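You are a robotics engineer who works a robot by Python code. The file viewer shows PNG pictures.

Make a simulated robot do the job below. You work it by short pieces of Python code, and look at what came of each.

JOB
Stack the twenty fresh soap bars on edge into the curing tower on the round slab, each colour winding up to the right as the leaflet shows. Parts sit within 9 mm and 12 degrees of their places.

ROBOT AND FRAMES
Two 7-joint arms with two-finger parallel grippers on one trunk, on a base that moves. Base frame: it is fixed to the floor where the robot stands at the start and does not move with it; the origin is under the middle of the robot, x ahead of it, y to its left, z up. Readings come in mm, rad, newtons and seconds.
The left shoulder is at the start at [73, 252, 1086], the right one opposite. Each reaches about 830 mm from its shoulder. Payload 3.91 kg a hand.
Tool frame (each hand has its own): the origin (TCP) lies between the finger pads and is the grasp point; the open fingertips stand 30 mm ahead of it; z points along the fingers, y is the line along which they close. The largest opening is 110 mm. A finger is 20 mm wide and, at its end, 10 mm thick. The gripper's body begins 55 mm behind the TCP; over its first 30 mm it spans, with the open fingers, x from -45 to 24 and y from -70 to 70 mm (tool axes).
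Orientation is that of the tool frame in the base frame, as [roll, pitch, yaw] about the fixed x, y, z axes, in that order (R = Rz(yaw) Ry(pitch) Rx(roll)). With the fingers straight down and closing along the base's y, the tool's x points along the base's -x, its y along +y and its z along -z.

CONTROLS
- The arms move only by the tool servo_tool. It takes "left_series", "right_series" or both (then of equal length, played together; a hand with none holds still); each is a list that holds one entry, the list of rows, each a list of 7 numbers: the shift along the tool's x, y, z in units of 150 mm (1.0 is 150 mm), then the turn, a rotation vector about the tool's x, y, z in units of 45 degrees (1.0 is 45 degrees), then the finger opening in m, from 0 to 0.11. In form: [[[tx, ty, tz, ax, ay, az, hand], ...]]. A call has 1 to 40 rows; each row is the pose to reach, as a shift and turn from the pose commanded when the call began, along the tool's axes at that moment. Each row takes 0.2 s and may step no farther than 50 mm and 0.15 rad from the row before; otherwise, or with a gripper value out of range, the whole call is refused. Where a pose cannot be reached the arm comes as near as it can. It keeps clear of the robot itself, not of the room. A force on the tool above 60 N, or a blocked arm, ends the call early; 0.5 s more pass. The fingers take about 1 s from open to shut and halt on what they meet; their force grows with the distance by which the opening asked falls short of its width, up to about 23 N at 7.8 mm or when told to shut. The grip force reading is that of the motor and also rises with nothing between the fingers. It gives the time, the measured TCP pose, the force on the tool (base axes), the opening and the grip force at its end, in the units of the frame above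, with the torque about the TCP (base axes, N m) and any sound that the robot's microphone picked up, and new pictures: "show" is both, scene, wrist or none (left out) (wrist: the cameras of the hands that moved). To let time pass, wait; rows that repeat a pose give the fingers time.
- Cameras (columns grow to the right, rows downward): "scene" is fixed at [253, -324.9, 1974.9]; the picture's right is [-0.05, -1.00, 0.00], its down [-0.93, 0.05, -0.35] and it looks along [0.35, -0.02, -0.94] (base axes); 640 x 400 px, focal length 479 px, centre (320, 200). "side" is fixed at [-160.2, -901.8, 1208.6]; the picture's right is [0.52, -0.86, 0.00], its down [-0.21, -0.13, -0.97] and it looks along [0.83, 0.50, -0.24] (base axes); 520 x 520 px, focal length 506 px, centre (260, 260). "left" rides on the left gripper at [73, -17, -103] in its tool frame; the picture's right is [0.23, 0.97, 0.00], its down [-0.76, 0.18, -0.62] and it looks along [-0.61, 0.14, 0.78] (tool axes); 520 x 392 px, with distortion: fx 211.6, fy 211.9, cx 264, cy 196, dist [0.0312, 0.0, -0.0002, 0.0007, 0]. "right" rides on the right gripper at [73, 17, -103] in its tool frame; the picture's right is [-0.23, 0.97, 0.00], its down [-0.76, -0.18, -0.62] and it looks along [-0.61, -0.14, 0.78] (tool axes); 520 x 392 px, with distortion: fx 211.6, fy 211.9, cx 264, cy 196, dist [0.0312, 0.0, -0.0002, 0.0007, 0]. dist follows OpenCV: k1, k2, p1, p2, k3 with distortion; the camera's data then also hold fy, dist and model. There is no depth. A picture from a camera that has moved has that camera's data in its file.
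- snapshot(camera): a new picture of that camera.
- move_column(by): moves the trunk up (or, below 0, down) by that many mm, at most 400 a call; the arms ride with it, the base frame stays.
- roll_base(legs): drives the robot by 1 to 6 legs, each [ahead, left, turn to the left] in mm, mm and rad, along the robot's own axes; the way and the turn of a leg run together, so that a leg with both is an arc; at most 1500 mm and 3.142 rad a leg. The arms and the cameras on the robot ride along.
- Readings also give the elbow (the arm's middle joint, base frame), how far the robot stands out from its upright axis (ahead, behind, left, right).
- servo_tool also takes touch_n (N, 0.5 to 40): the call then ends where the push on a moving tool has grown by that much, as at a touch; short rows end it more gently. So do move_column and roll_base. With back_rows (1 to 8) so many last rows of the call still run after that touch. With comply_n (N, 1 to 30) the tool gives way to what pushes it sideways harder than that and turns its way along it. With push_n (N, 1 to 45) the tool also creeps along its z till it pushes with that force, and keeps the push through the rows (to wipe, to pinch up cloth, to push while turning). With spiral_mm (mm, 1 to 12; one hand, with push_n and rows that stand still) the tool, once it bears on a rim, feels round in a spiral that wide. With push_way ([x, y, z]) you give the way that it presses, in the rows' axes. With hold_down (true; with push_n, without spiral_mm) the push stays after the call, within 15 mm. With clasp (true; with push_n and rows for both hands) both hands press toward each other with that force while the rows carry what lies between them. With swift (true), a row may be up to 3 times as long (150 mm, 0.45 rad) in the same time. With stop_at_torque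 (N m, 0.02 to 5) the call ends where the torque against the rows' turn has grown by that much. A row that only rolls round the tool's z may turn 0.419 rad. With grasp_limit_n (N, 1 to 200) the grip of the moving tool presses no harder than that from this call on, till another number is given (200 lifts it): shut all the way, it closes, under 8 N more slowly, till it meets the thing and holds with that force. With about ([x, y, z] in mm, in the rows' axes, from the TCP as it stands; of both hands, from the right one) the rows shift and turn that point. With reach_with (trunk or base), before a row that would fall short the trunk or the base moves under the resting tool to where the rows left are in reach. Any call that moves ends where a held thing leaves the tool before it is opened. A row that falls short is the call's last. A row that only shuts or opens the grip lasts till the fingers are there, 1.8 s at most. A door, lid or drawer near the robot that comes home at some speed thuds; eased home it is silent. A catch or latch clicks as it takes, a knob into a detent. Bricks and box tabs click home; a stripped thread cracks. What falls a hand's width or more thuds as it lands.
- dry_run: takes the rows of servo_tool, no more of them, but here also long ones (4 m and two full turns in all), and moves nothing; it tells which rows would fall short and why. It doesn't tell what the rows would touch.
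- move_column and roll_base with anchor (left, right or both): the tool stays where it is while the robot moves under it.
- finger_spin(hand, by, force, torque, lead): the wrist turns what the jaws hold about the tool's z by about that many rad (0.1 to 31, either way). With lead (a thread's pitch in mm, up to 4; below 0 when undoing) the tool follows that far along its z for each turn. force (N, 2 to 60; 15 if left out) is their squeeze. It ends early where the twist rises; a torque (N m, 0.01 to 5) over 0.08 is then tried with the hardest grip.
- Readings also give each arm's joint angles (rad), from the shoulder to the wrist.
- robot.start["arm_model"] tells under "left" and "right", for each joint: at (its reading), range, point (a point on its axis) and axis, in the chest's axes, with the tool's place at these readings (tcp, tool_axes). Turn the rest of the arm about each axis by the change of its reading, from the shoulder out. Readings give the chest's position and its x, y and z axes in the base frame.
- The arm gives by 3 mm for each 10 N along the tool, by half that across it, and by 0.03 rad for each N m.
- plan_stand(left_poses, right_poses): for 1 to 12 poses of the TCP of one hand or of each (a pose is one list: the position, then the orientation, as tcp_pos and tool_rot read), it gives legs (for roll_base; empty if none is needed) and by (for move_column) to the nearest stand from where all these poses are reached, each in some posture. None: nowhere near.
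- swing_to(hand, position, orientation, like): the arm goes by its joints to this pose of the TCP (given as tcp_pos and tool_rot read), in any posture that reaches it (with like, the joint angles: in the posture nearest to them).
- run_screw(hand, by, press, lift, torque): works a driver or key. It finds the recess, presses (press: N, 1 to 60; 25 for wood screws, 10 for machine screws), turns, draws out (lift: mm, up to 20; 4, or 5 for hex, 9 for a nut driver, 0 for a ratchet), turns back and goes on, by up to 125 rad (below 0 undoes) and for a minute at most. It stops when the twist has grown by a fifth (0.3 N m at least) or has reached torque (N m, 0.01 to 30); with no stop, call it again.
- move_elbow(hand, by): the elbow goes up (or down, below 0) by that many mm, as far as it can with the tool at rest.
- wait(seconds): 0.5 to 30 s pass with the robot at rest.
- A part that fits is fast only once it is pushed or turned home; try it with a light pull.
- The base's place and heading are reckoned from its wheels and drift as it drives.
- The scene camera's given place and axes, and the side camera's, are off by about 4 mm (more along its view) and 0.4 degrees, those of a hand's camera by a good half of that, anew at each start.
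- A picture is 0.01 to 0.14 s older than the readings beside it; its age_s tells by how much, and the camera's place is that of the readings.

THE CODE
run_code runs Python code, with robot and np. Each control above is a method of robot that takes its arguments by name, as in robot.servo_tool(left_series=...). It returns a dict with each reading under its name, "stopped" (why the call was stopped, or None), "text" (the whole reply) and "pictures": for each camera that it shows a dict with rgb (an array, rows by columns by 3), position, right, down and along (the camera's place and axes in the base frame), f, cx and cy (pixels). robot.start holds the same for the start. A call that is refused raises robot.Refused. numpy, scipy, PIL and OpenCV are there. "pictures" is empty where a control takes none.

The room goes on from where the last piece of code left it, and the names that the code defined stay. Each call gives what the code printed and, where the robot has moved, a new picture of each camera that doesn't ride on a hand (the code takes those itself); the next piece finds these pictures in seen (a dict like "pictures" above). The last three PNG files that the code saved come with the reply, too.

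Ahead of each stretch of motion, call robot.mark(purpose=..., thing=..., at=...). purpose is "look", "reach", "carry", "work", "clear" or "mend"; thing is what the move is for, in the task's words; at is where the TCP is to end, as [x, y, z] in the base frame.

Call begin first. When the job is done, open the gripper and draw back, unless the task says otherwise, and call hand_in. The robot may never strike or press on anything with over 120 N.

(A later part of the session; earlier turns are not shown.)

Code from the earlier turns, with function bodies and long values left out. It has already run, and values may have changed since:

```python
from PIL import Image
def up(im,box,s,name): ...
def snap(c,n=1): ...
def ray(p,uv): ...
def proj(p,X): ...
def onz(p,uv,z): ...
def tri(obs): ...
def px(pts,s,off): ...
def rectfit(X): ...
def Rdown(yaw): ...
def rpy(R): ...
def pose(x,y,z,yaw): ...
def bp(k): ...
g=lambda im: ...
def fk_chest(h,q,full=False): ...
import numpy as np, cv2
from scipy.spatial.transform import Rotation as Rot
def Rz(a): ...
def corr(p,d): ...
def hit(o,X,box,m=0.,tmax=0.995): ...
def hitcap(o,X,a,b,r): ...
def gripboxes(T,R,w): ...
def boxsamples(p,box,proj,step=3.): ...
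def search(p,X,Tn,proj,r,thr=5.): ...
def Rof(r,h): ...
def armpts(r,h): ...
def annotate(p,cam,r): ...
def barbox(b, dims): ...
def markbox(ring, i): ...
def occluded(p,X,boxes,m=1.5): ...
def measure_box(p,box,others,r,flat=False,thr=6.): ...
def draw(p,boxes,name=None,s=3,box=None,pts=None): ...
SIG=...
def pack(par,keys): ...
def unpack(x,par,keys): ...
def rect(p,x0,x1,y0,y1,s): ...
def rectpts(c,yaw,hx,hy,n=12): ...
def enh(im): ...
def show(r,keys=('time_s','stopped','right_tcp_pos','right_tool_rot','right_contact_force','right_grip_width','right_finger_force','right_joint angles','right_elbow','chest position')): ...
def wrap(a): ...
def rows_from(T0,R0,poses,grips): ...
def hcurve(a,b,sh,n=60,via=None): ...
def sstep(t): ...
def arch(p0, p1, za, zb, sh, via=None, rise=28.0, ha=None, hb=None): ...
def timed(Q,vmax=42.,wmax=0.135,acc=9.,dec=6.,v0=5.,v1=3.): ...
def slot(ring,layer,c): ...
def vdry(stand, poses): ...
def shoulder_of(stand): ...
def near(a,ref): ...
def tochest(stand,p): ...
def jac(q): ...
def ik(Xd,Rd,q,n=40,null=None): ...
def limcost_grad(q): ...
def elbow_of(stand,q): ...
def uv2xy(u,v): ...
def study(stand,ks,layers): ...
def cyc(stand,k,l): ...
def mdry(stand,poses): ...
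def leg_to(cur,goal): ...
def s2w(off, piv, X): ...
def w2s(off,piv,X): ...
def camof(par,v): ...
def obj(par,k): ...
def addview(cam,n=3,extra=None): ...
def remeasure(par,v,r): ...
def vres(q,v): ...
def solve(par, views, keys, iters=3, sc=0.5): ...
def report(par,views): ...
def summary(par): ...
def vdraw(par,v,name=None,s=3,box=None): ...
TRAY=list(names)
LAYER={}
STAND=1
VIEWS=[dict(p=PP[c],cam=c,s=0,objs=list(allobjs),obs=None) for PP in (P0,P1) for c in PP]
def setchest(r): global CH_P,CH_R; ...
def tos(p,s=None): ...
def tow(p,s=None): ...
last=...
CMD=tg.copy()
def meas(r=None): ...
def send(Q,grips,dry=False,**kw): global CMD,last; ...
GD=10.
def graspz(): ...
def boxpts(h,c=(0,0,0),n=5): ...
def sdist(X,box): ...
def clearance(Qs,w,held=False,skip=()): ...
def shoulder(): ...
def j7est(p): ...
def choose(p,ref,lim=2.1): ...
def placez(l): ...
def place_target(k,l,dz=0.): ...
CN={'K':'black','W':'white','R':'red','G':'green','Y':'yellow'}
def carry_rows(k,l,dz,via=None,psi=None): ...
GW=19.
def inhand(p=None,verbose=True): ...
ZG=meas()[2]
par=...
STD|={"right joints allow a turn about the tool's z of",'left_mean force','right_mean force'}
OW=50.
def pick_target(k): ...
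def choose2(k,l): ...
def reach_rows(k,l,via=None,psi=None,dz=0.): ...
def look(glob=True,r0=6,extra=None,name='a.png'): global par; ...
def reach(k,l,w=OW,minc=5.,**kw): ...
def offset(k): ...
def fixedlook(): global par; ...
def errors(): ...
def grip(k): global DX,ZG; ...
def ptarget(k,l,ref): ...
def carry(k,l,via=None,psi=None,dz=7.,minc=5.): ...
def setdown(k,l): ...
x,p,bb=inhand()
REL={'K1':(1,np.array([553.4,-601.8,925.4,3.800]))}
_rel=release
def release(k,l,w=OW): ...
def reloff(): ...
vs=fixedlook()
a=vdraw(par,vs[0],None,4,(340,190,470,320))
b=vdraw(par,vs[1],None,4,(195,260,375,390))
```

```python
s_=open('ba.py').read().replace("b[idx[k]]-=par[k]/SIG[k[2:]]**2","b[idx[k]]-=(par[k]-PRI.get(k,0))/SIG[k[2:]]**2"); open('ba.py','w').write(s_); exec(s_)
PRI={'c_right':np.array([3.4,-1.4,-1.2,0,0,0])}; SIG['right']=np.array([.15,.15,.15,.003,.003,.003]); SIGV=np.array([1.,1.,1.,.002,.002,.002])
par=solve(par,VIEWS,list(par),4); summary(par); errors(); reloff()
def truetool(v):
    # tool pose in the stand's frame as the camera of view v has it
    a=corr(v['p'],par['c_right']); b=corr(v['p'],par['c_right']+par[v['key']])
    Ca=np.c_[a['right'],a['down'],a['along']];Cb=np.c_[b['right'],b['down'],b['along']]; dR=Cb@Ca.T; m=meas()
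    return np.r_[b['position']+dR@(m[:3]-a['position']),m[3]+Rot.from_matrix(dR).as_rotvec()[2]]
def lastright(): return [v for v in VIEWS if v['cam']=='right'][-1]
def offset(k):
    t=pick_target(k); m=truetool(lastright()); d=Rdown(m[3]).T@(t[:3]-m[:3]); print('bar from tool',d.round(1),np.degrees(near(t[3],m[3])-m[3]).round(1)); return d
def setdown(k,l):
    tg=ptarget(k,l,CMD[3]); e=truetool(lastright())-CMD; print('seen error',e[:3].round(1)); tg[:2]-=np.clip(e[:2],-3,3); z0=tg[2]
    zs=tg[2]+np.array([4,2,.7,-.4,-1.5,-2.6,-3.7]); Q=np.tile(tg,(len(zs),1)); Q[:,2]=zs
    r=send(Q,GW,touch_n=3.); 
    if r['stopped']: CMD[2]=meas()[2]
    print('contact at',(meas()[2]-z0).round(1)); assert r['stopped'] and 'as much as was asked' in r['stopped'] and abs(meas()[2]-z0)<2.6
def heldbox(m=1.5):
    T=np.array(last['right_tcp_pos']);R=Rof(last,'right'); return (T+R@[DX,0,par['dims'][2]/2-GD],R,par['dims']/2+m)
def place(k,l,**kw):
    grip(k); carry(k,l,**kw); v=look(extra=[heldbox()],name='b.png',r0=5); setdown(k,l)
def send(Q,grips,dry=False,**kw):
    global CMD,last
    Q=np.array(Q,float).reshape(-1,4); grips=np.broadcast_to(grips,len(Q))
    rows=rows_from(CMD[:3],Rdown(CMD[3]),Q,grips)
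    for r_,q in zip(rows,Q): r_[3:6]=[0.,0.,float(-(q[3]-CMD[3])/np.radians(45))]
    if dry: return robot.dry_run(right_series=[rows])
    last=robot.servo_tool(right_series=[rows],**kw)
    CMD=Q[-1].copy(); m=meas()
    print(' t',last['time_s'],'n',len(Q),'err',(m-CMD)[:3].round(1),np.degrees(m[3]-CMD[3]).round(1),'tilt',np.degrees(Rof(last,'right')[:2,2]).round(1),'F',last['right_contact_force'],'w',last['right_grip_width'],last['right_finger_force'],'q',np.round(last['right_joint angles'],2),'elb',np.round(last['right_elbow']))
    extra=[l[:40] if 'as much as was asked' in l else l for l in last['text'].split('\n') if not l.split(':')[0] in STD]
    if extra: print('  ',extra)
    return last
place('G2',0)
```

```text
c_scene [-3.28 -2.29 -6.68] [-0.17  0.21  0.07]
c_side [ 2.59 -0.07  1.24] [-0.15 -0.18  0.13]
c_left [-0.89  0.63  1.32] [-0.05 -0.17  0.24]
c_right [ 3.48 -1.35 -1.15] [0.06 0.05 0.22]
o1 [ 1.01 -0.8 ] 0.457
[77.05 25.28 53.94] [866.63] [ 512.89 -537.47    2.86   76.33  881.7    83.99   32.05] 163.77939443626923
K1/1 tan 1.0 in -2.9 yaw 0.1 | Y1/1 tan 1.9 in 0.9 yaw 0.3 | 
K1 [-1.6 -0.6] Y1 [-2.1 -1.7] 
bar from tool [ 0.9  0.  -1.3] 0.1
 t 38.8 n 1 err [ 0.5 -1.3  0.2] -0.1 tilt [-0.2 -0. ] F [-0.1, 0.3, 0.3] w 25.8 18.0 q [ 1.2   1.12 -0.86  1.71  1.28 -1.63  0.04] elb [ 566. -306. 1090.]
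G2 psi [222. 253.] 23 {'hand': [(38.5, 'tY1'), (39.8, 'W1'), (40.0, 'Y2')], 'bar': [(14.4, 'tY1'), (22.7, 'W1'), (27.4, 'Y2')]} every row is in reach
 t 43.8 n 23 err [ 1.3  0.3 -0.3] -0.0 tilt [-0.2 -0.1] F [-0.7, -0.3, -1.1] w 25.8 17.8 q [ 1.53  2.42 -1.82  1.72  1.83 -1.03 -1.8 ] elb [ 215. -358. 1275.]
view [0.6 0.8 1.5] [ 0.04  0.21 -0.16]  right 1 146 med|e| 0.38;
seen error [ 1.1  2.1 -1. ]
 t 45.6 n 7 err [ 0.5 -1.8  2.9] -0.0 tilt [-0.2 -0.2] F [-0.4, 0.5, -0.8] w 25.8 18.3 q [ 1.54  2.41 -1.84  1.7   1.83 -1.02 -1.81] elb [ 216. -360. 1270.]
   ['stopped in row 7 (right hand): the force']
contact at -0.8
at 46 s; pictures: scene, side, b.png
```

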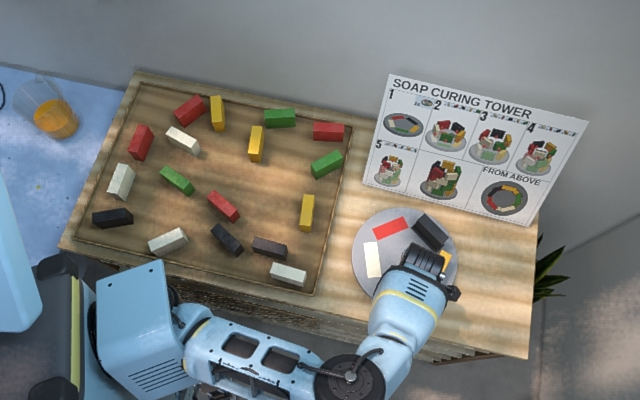

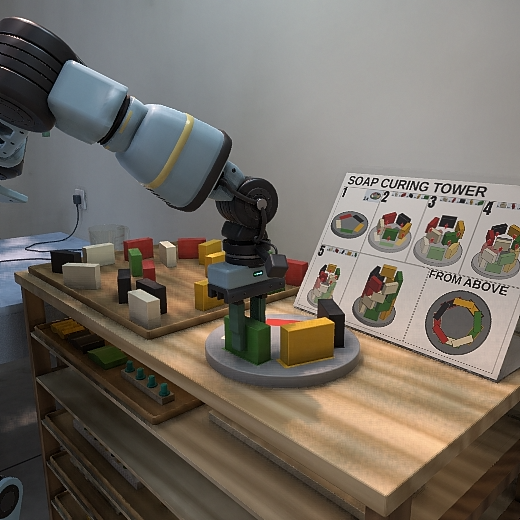

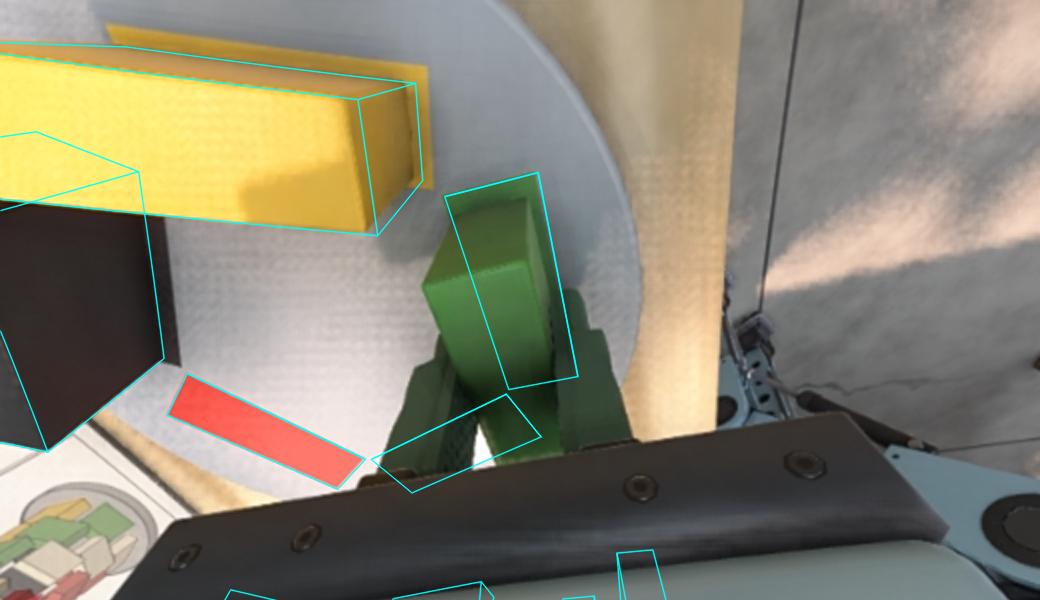

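```python
def setdown(k,l):
    tg=ptarget(k,l,CMD[3]); m=meas(); e=(truetool(lastright())-m)*0.7+(m-CMD)*0.3; print('seen error',e[:3].round(1)); tg[:2]-=np.clip(e[:2],-2.5,2.5); z0=tg[2]
    zs=tg[2]+np.array([4,2,.7,-.4,-1.5,-2.6,-3.7,-4.8]); Q=np.tile(tg,(len(zs),1)); Q[:,2]=zs
    r=send(Q,GW,touch_n=3.); 
    if r['stopped']: CMD[2]=meas()[2]
    print('contact at',(meas()[2]-z0).round(1)); assert r['stopped'] and 'as much as was asked' in r['stopped'] and abs(meas()[2]-z0)<2.6
def towerpic(vs,name='c.png',model=True):
    if model: a=vdraw(par,vs[0],None,4,(340,170,480,320)); b=vdraw(par,vs[1],None,3,(190,190,380,390))
    else:
        a=draw(vs[0]['p'],[],None,4,(340,170,480,320)); b=draw(vs[1]['p'],[],None,3,(190,190,380,390))
    Image.fromarray(np.hstack([a,b])).save(name)
def nextpick(k,l,**kw):
    reach(k,l,**kw); v=look(); vs=fixedlook(); errors(); towerpic(vs,model=False); d=offset(k)
    assert abs(d[1])<4.5 and abs(d[0])<6
release('G2',0); look(name=None); nextpick('R1',0,w=46); place('R1',0)
```

```text
t 46.2 n 1 err [ 0.4 -1.8  0. ] -0.0 tilt [-0.2 -0.2] F [0.1, -0.5, 0.5] w 49.7 0.1 q [ 1.54  2.41 -1.84  1.7   1.83 -1.02 -1.81] elb [ 220. -359. 1267.]
view [ 0.6 -0.2  0.3] [-0.14  0.18 -0.08]  right 1 205 med|e| 0.22;
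R1 psi [253. 128.] 27 {'hand': [(9.6, 'tG2'), (10.4, 'R1'), (27.3, 'Y2')]} every row is in reach
 t 51.9 n 27 err [ 1.2  1.1 -1.2] -0.2 tilt [-0.1 -0.1] F [0.0, -0.5, 0.1] w 45.8 0.0 q [ 1.46  0.66 -0.91  1.09  1.08 -1.69  1.47] elb [ 650. -169. 1077.]
view [-0.8  0.8  0.1] [-0.06 -0.13  0.03]  right 1 169 med|e| 0.49;
K1/1 tan 0.8 in -3.0 yaw -0.0 | Y1/1 tan 0.2 in 1.0 yaw -0.0 | G2/1 tan 2.2 in -0.5 yaw 0.1 | 
bar from tool [ 0.7 -0.  -0.5] 0.3
bar from tool [ 0.7 -0.  -0.5] 0.3
 t 52.8 n 1 err [ 0.6 -1.4 -0.4] -0.2 tilt [-0.1 -0.1] F [-0.1, -0.2, 0.0] w 25.5 18.6 q [ 1.46  0.66 -0.91  1.09  1.08 -1.69  1.47] elb [ 651. -170. 1075.]
R1 psi [128. 109.] 24 {'hand': [(30.2, 'wall'), (32.9, 'Y2'), (39.7, 'tK1')], 'bar': [(13.4, 'tK1'), (18.6, 'Y2'), (27.4, 'W1')]} every row is in reach
 t 58.0 n 24 err [0.6 0.8 0.3] 0.2 tilt [0.1 0. ] F [0.7, 0.2, -2.8] w 25.5 18.3 q [ 1.24  2.08 -1.56  1.51  2.   -1.01  0.83] elb [ 345. -387. 1277.]
view [-0.7  0.9  1.4] [ 0.02  0.05 -0.06]  right 1 118 med|e| 0.14;
seen error [-0.1 -0.9 -0.3]
 t 59.8 n 8 err [-0.2  0.1  5.1] 0.2 tilt [0.1 0. ] F [-0.9, 0.6, -0.2] w 25.5 18.8 q [ 1.24  2.07 -1.57  1.51  1.99 -0.99  0.83] elb [ 346. -389. 1271.]
   ['stopped in row 6 (right hand): the force']
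contact at 0.3
at 60 s; pictures: scene, side, a.png, c.png, b.png
```

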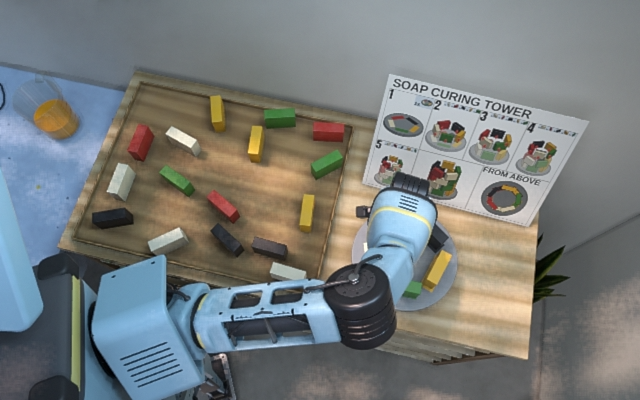

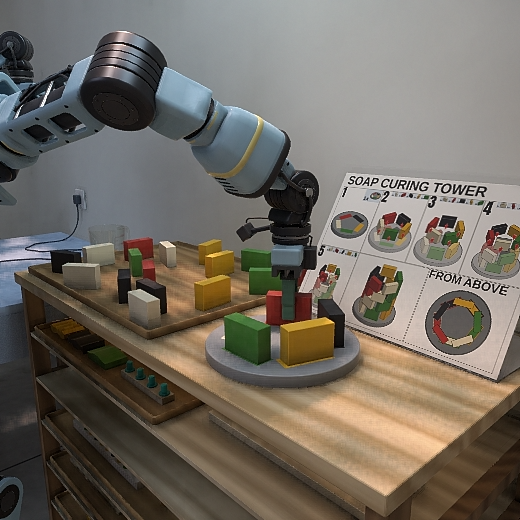

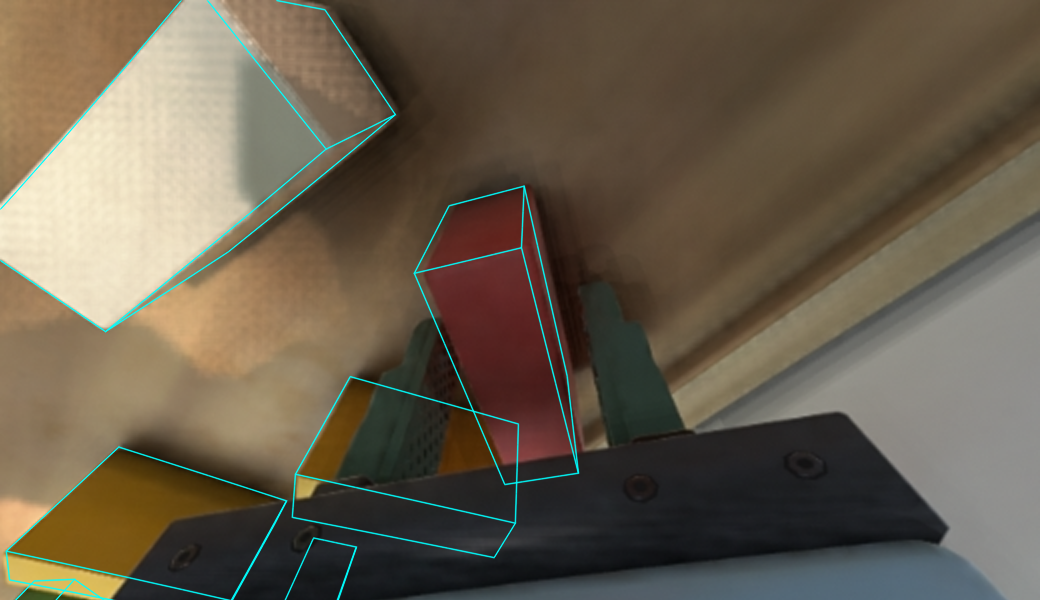

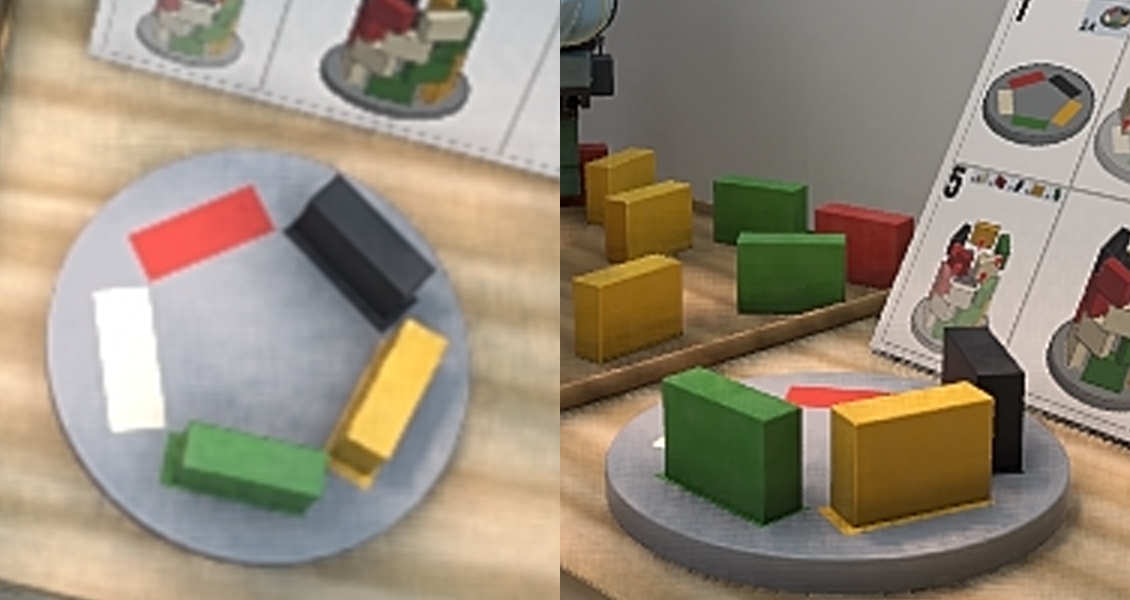

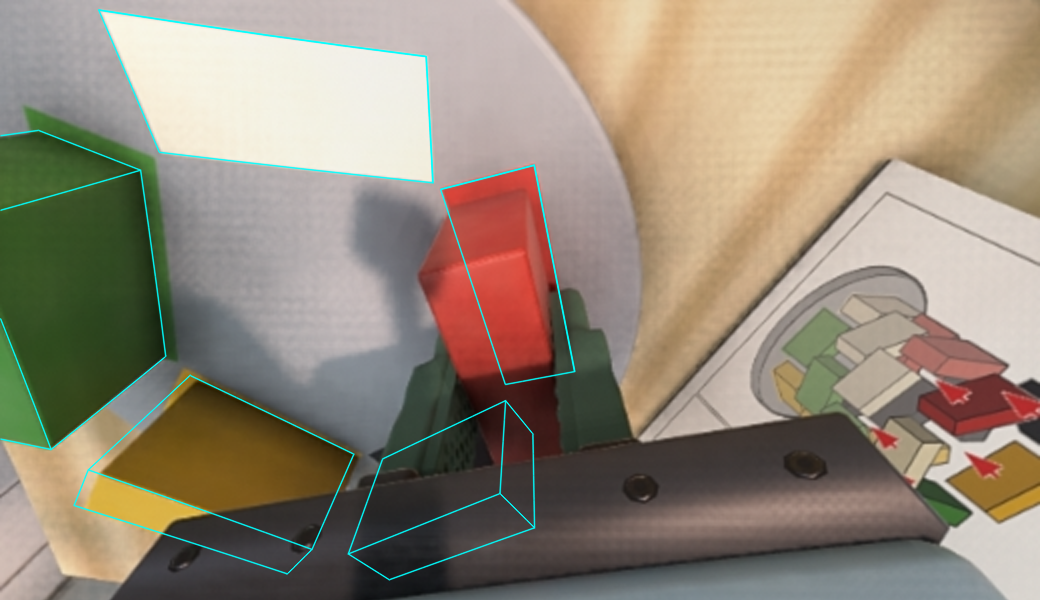

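```python
s_=open('ba.py').read()
s_=s_.replace("return barbox(np.r_[par[k],par['ring'][4]+par['dims'][2]*LAYER[k[1:]]],par['dims'])","return barbox(np.r_[par[k][:3],par['ring'][4]+par['dims'][2]*LAYER[k[1:]]],par['dims']+[par[k][3],0,0])")
s_=s_.replace("return barbox(np.r_[par[k],par['zt']],par['dims'])","return barbox(np.r_[par[k][:3],par['zt']],par['dims']+[par[k][3],0,0])")
s_=s_.replace("enumerate([.05,.05,1e-3])","enumerate([.05,.05,1e-3,.05])")
s_=s_.replace("        H[np.arange(n)","            if k[0] in 'tGYKRW': i=idx[k][3]; H[i,i]+=1/1.5**2; b[i]-=(par[k][3]-(par[k[1:]][3] if k[0]=='t' else 0))/1.5**2\n        H[np.arange(n)")
open('ba.py','w').write(s_); exec(s_)
for k in list(par):
    if k[0] in 'tGYKRW': par[k]=np.r_[par[k][:3],0.]
def release(k,l,w=OW):
    REL[k]=(STAND,meas(),DX)
    robot.mark(purpose='clear',thing=CN[k[0]]+' soap bar',at=[float(v) for v in CMD[:3]])
    send([CMD],w); LAYER[k]=l; m=tow(meas()); par['t'+k]=np.array([m[0]+DX*np.cos(m[3]),m[1]+DX*np.sin(m[3]),m[3],par[k][3]])
for r_ in (4,3,2):
    for w_ in VIEWS: remeasure(par,w_,r_ if w_['cam']=='right' else 1.5)
    par=solve(par,VIEWS,list(par),3)
summary(par); print({k:round(par[k][3],1) for k in par if k[0] in 'tGYKRW'}); errors(); reloff(); report(par,VIEWS)
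release('R1',0); look(name=None); nextpick('W2',0); place('W2',0)
```

```text
c_scene [-3.91 -2.53 -8.07] [-0.13  0.23  0.02]
c_side [ 3.94 -0.64  0.23] [-0.16 -0.21  0.12]
c_left [-0.65  1.18  1.54] [-0.07 -0.14  0.2 ]
c_right [ 3.46 -1.23 -1.05] [-0.03  0.09  0.17]
o1 [ 1.56 -0.97] 0.446
[77.28 25.31 54.08] [866.48] [ 514.13 -537.89    2.86   76.5   881.62   84.15   32.1 ] 163.81237843320483
{'Y1': np.float64(-0.0), 'R1': np.float64(0.2), 'Y2': np.float64(-0.1), 'G1': np.float64(0.1), 'R2': np.float64(-0.2), 'R3': np.float64(-0.9), 'W1': np.float64(-0.2), 'G2': np.float64(0.2), 'Y3': np.float64(-0.1), 'G3': np.float64(0.2), 'W2': np.float64(0.1), 'G4': np.float64(-0.2), 'R4': np.float64(-0.5), 'K1': np.float64(-0.2), 'Y4': np.float64(-0.1), 'K2': np.float64(-0.5), 'K3': np.float64(-0.3), 'W3': np.float64(0.2), 'W4': np.float64(0.2), 'K4': np.float64(-0.6), 'tK1': np.float64(-0.3), 'tY1': np.float64(3.1), 'tG2': np.float64(-0.2)}
K1/1 tan 0.8 in -2.9 yaw 0.1 | Y1/1 tan 1.5 in 0.9 yaw 0.2 | G2/1 tan 2.1 in -0.8 yaw 0.1 | 
K1 [-2.  -1.5] Y1 [-2.5 -1.5] G2 [-1.2  0.7] 
  scene 0 892 med|e| 0.14;  side 0 873 med|e| 0.13;  left 0 477 med|e| 0.17;  right 0 183 med|e| 0.14;  scene 0 850 med|e| 0.14;  side 0 873 med|e| 0.13;  left 0 609 med|e| 0.13;  right 0 382 med|e| 0.14;  left 1 314 med|e| 0.13;  right 1 874 med|e| 0.15;  right 1 524 med|e| 0.22;  right 1 316 med|e| 0.19;  right 1 62 med|e| 0.08;  right 1 125 med|e| 0.15;  right 1 238 med|e| 0.26;  scene 1 665 med|e| 0.15;  side 1 870 med|e| 0.14;  right 1 48 med|e| 0.20;  right 1 103 med|e| 0.29;  right 1 284 med|e| 0.16;  scene 1 573 med|e| 0.14;  side 1 827 med|e| 0.15;  right 1 144 med|e| 0.16;  right 1 199 med|e| 0.24;  right 1 215 med|e| 0.27;  scene 1 633 med|e| 0.17;  side 1 861 med|e| 0.15;  right 1 121 med|e| 0.13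;
 t 60.4 n 1 err [-0.5  0.7 -0.6] 0.2 tilt [ 0.1 -0.1] F [0.0, 0.1, -0.5] w 49.8 0.1 q [ 1.24  2.07 -1.57  1.51  1.99 -0.99  0.83] elb [ 344. -386. 1272.]
view [-0.8  2.1  1.2] [-0.06  0.08 -0.12]  right 1 185 med|e| 0.15;
W2 psi [109. 164.] 25 {'hand': [(12.1, 'tR1'), (12.3, 'W2'), (33.3, 'G4')]} every row is in reach
 t 65.8 n 25 err [-0.5 -1.3 -1.8] 0.2 tilt [ 0.  -0.1] F [0.0, -0.3, 1.3] w 49.8 0.1 q [ 1.54  0.66 -1.32  1.84  1.27 -1.65  1.69] elb [ 655. -163. 1084.]
view [-0.5  0.3  0.1] [-0.02 -0.02  0.05]  right 1 174 med|e| 0.14;
K1/1 tan 0.8 in -2.9 yaw 0.1 | Y1/1 tan 1.5 in 0.9 yaw 0.2 | G2/1 tan 2.1 in -0.9 yaw 0.1 | R1/1 tan 0.0 in -0.2 yaw 0.1 | 
bar from tool [ 0.2  2.2 -1.6] 0.1
bar from tool [ 0.2  2.2 -1.6] 0.1
 t 66.5 n 1 err [-0.5 -1.2 -1.8] 0.2 tilt [ 0. -0.] F [-0.9, -0.2, -0.5] w 25.7 18.6 q [ 1.54  0.66 -1.32  1.84  1.27 -1.65  1.69] elb [ 655. -163. 1084.]
W2 psi [164. 181.] 25 {'hand': [(37.6, 'tR1'), (39.6, 'tG2'), (44.3, 'G4')], 'bar': [(12.3, 'tR1'), (15.0, 'tG2'), (29.7, 'G4')]} every row is in reach
 t 71.9 n 25 err [ 0.4 -0.1 -2.7] -0.2 tilt [-0.1  0.2] F [-0.5, 0.3, -0.4] w 25.7 18.4 q [ 1.67  2.34 -1.74  1.86  1.66 -1.17 -0.24] elb [ 235. -372. 1239.]
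view [0.7 0.5 0.9] [ 0.02  0.02 -0.08]  right 1 186 med|e| 0.19;
seen error [ 0.9  0.3 -1.1]
 t 73.4 n 8 err [-0.  -1.4  4.3] -0.2 tilt [-0.   0.1] F [0.0, 0.4, 0.4] w 25.7 18.9 q [ 1.67  2.33 -1.76  1.85  1.66 -1.15 -0.24] elb [ 237. -374. 1236.]
   ['stopped in row 5 (right hand): the force']
contact at -0.5
at 73 s; pictures: scene, side, a.png, c.png, b.png
```

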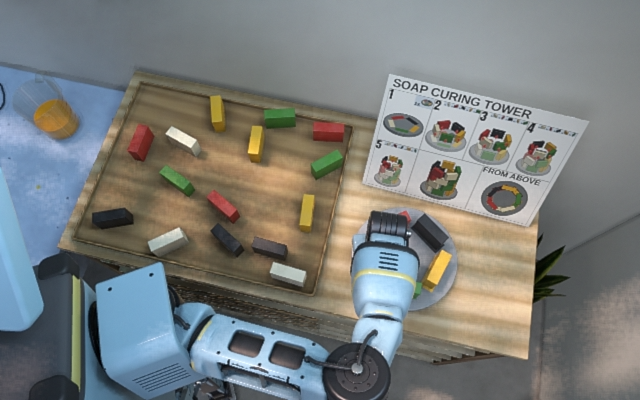

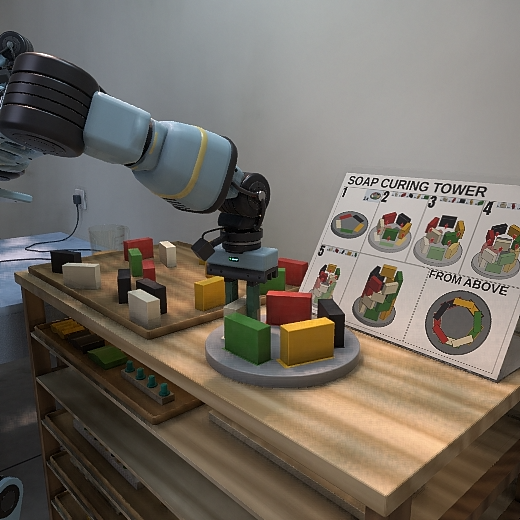

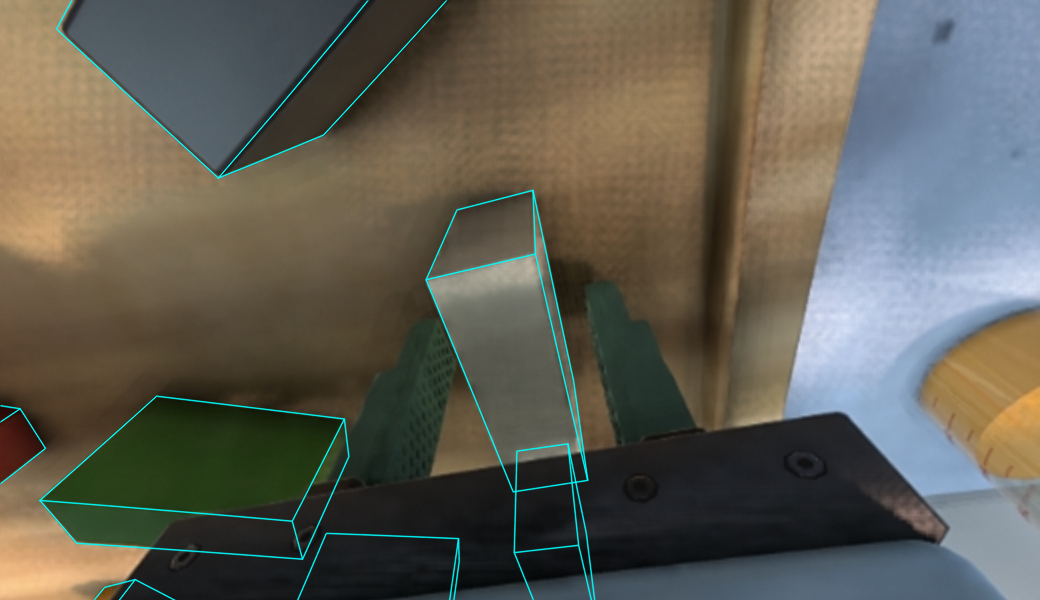

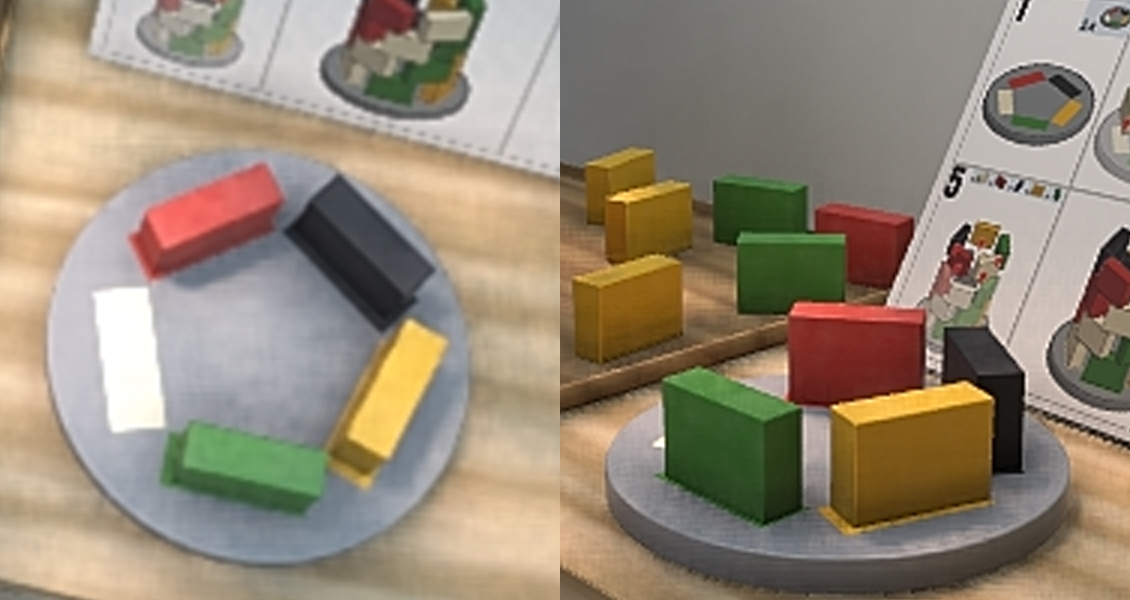

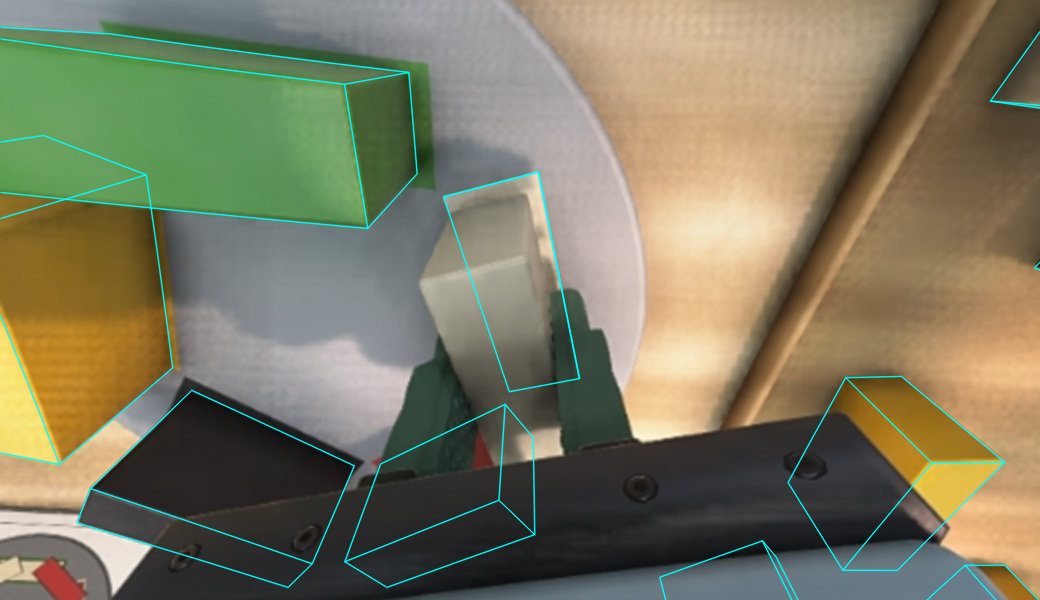

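```python
s_=open('ba.py').read().replace("1/1.5**2","1/0.2**2").replace("/1.5**2","/0.2**2"); open('ba.py','w').write(s_); exec(s_)
s0=slot(par['ring'],0,'Y'); par['tY1'][:2]=s0[:2]+Rz(s0[2])[:2,:2]@[3.3,0.9]; par['tY1'][3]=0
for w_ in VIEWS: remeasure(par,w_,2 if w_['cam']=='right' else 1.5)
par=solve(par,VIEWS,list(par),3); errors()
def sync(gain=0.5):
    CMD[:3]+=gain*(meas()-CMD)[:3]
def nextpick(k,l,**kw):
    sync(); reach(k,l,**kw); v=look(); vs=fixedlook(); errors(); towerpic(vs,model=False); d=offset(k)
    assert abs(d[1])<4.5 and abs(d[0])<6
def grip(k):
    global ZG,DX
    t=pick_target(k); m=truetool(lastright()); DX=float((Rdown(m[3]).T@(t[:3]-m[:3]))[0])
    send([CMD],GW); assert 21<last['right_grip_width']<29 and last['right_finger_force']>10
    TRAY.remove(k); ZG=meas()[2]-graspz(); sync(0.4)
release('W2',0); look(name=None); nextpick('Y2',1); place('Y2',1)
```

```text
K1/1 tan 0.8 in -2.9 yaw 0.0 | Y1/1 tan 2.9 in 0.8 yaw 0.3 | G2/1 tan 2.1 in -1.0 yaw 0.0 | R1/1 tan 0.1 in -0.1 yaw 0.0 | 
 t 73.9 n 1 err [ 0.1 -1.4  0. ] -0.2 tilt [-0.   0.1] F [0.1, -0.1, -0.7] w 49.7 0.1 q [ 1.67  2.33 -1.76  1.85  1.66 -1.15 -0.24] elb [ 237. -374. 1236.]
view [-0.7  0.4 -0.2] [ 0.14 -0.07 -0.06]  right 1 251 med|e| 0.28;
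Y2 psi [181. 184.] 22 {'hand': [(11.5, 'tW2'), (12.3, 'Y2'), (25.1, 'wall')]} every row is in reach
 t 78.6 n 22 err [-1.3  1.5  0.7] -0.1 tilt [ 0.1 -0.1] F [0.1, 0.4, 0.3] w 49.7 0.1 q [ 1.59  0.9  -1.23  1.19  1.34 -1.55  0.49] elb [ 634. -231. 1117.]
view [-0.4  1.   0.2] [-0.08  0.02  0.03]  right 1 216 med|e| 0.17;
K1/1 tan 0.9 in -2.9 yaw 0.0 | Y1/1 tan 2.8 in 0.8 yaw 0.3 | G2/1 tan 2.1 in -1.0 yaw 0.1 | R1/1 tan 0.1 in -0.0 yaw 0.0 | W2/1 tan 0.5 in 1.8 yaw -0.7 | 
bar from tool [-0.4 -0.6  1.3] 0.2
 t 79.7 n 1 err [-1.8  0.8 -0.5] -0.1 tilt [ 0.  -0.2] F [0.7, -0.7, -0.2] w 26.0 18.5 q [ 1.59  0.9  -1.23  1.19  1.34 -1.55  0.48] elb [ 634. -231. 1117.]
Y2 psi [184. 181.] 24 {'hand': [(20.7, 'tY1'), (21.7, 'tK1'), (25.8, 'wall')], 'bar': [(6.5, 'tK1'), (6.5, 'tY1'), (32.7, 'Y3')]} every row is in reach
 t 84.9 n 24 err [-1.  0.  1.] 0.2 tilt [ 0.1 -0.3] F [-0.1, 0.8, -1.5] w 26.0 18.3 q [ 1.7   2.13 -1.61  1.14  1.8  -1.4  -0.75] elb [ 300. -392. 1223.]
view [ 0.6  1.2 -0.3] [-0.04  0.01 -0.13]  right 1 250 med|e| 0.27;
seen error [0.3 0.3 1. ]
 t 86.5 n 8 err [-0.5  1.5  7.7] 0.2 tilt [ 0.1 -0.3] F [0.2, 0.8, -0.1] w 26.0 18.5 q [ 1.7   2.13 -1.63  1.14  1.8  -1.38 -0.75] elb [ 299. -391. 1218.]
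   ['stopped in row 5 (right hand): the force']
contact at 2.9
Traceback (most recent call last):
  File "code32", line 16, in <module>
    release('W2',0); look(name=None); nextpick('Y2',1); place('Y2',1)
                                                        ~~~~~^^^^^^^^
  File "code29", line 22, in place
    grip(k); carry(k,l,**kw); v=look(extra=[heldbox()],name='b.png',r0=5); setdown(k,l)
                                                                           ~~~~~~~^^^^^
  File "code30", line 7, in setdown
    print('contact at',(meas()[2]-z0).round(1)); assert r['stopped'] and 'as much as was asked' in r['stopped'] and abs(meas()[2]-z0)<2.6
                                                        ^^^^^^^^^^^^^^^^^^^^^^^^^^^^^^^^^^^^^^^^^^^^^^^^^^^^^^^^^^^^^^^^^^^^^^^^^^^^^^^^^
AssertionError
at 86 s; pictures: scene, side, a.png, c.png, b.png
```

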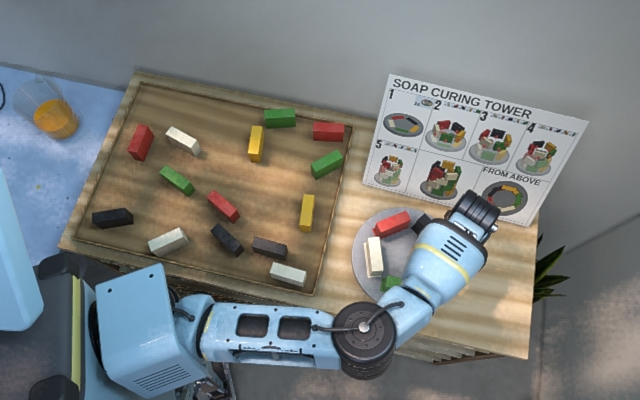

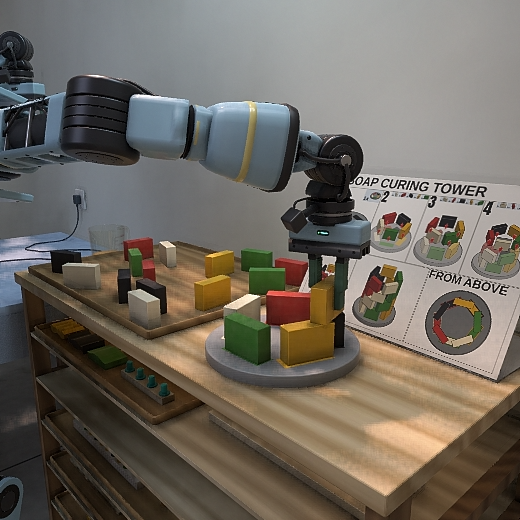

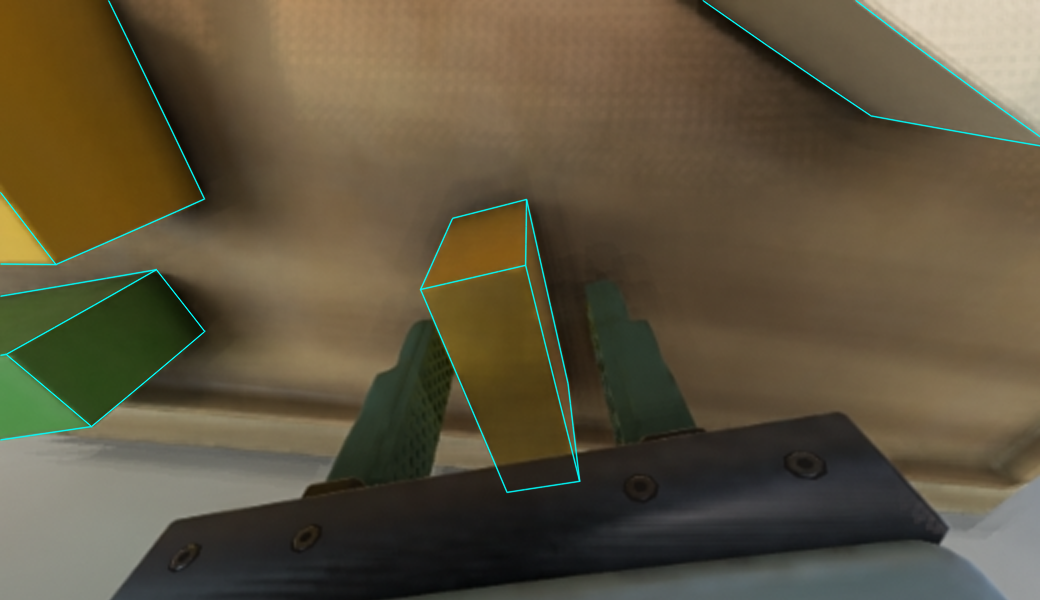

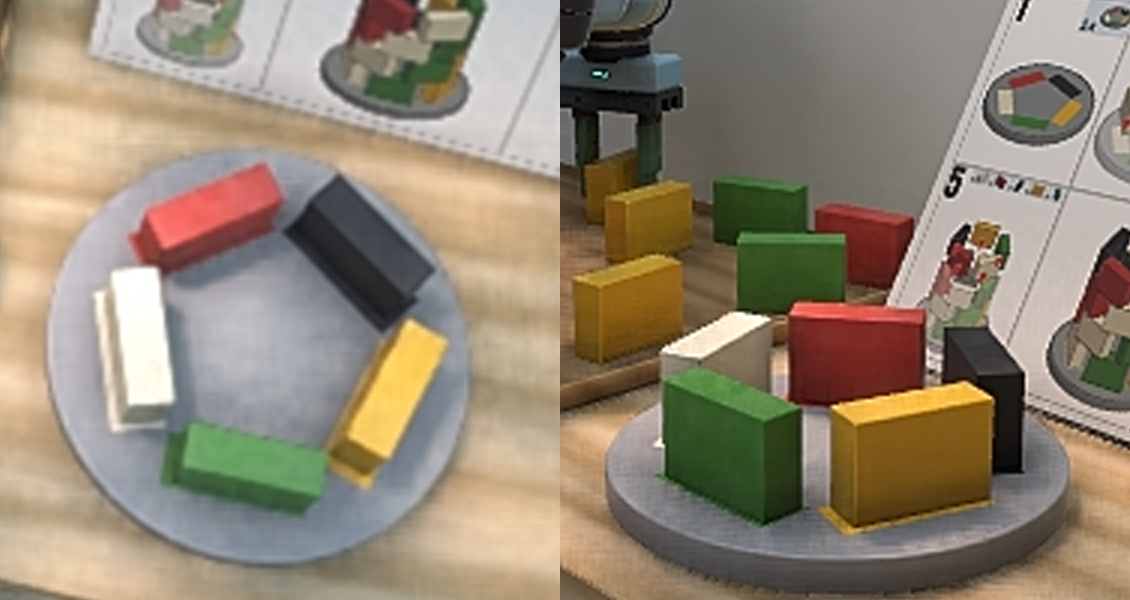

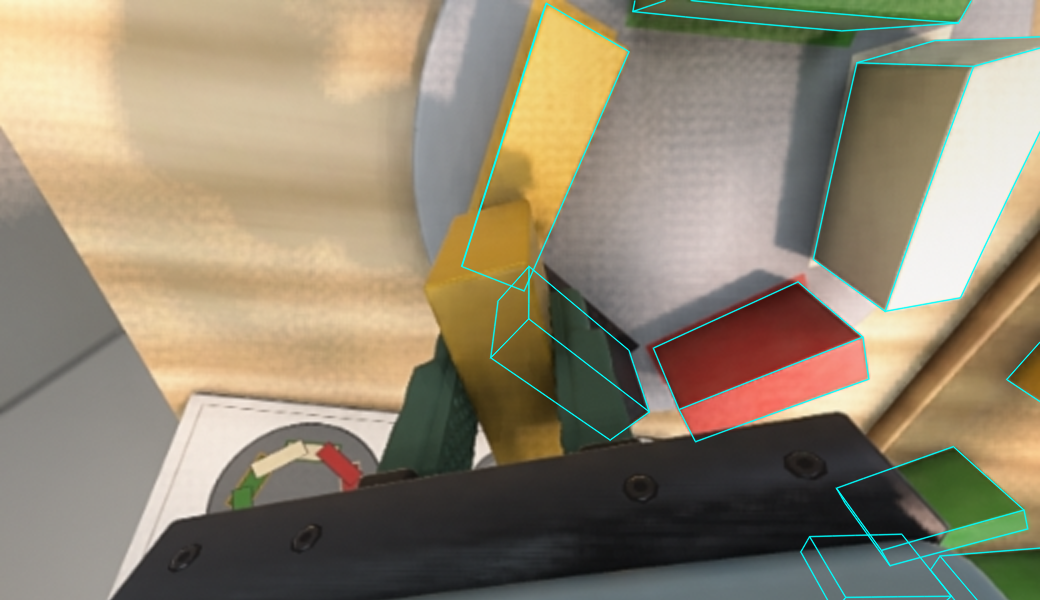

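```python
print(meas(),CMD,placez(1),ZG,par['dims'],par['zt'],par['ring'][4])
ps=annotate(snap('side',4),'side',last); pr=annotate(snap('right',4),'right',last)
m=tow(meas()); hb=barbox(np.r_[m[0],m[1],m[3],par['ring'][4]+par['dims'][2]],par['dims'])
pc=corr(ps,par['c_side'])
a=draw(pc,[],None,8,(270,260,360,375)); b=draw(pc,[hb,obj(par,'tY1'),obj(par,'tK1')],None,8,(270,260,360,375))
Image.fromarray(np.hstack([g(a),g(b)])).save('a.png')
x,p,bb=inhand(pr); draw(corr(pr,par['c_right']),[bb],'b.png',3,(100,0,420,260))
```

```text
[ 507.7  -614.1   981.9     3.17] [ 508.18 -615.58  981.9     3.17] 979.5406407228174 -0.5022287537358352 [77.12 25.35 54.1 ] [866.24] 881.3451432182555
in hand xyz [-0.8 -0.6 -0.1] pitch,yaw [ 0.3 -0.2] n 63 med 0.21
at 86 s; pictures: a.png, b.png
```

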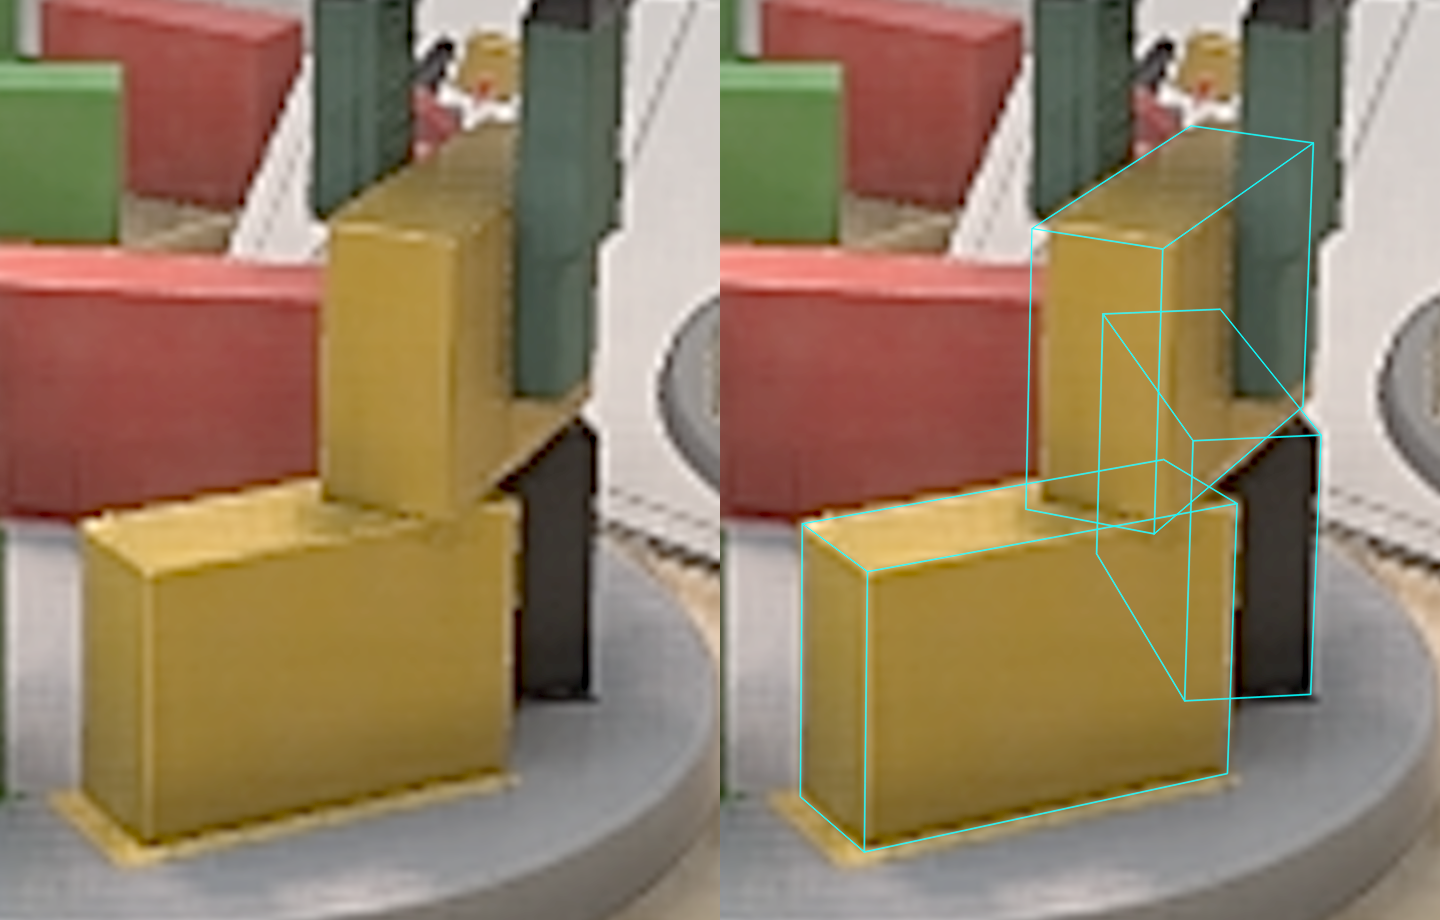

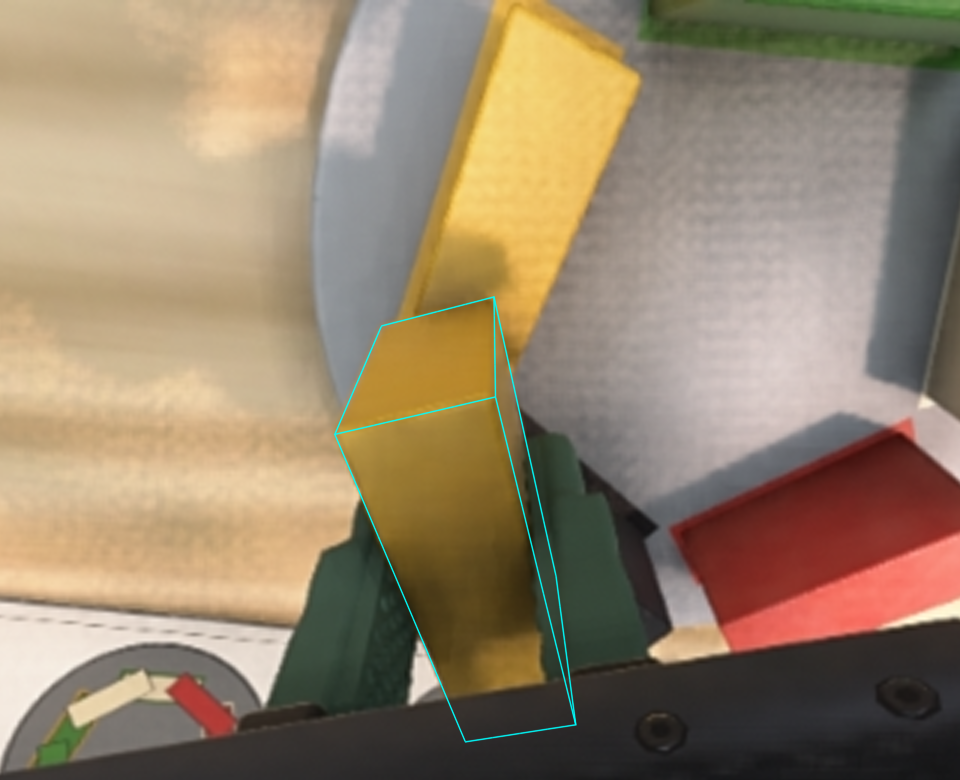

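```python
LH=55.2
def placez(l): return par['ring'][4]+par['dims'][2]+LH*l-GD
s_=open('ba.py').read().replace("par['dims'][2]*LAYER[k[1:]]","LH*LAYER[k[1:]]"); open('ba.py','w').write(s_); exec(s_)
def setdown(k,l):
    tg=ptarget(k,l,CMD[3]); m=meas(); e=(truetool(lastright())-m)*0.8+(m-CMD)*0.3; print('seen error',e[:3].round(1)); tg[:2]-=np.clip(e[:2],-2.5,2.5); z0=tg[2]
    zs=tg[2]+np.array([4.5,2.7,1.4,.3,-.8,-1.9,-3,-4.1,-5.2]); Q=np.tile(tg,(len(zs),1)); Q[:,2]=zs
    r=send(Q,GW,touch_n=3.); 
    if r['stopped']: CMD[2]=meas()[2]
    print('contact at',(meas()[2]-z0).round(1)); assert r['stopped'] and 'as much as was asked' in r['stopped'] and abs(meas()[2]-z0)<3
release('Y2',1); look(name=None); nextpick('G1',1); reloff()
```

```text
t 87.0 n 1 err [-0.6  1.5  0. ] 0.2 tilt [ 0.1 -0.3] F [0.5, -0.9, 0.1] w 49.5 0.1 q [ 1.7   2.13 -1.63  1.14  1.8  -1.38 -0.75] elb [ 301. -392. 1218.]
view [0.3 1.  0.2] [-0.06 -0.02 -0.06]  right 1 301 med|e| 0.31;
G1 psi [181.  91.] 22 {'hand': [(1.7, 'wall'), (11.9, 'tY2'), (12.3, 'G1')]} every row is in reach
Traceback (most recent call last):
  File "code34", line 11, in <module>
    release('Y2',1); look(name=None); nextpick('G1',1); reloff()
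                                      ~~~~~~~~^^^^^^^^
  File "code32", line 9, in nextpick
    sync(); reach(k,l,**kw); v=look(); vs=fixedlook(); errors(); towerpic(vs,model=False); d=offset(k)
            ~~~~~^^^^^^^^^^
  File "code26", line 34, in reach
    assert c['hand'][0][0]>=minc and d.startswith('every')
           ^^^^^^^^^^^^^^^^^^^^^^^^^^^^^^^^^^^^^^^^^^^^^^^
AssertionError
at 87 s; pictures: scene, side
```

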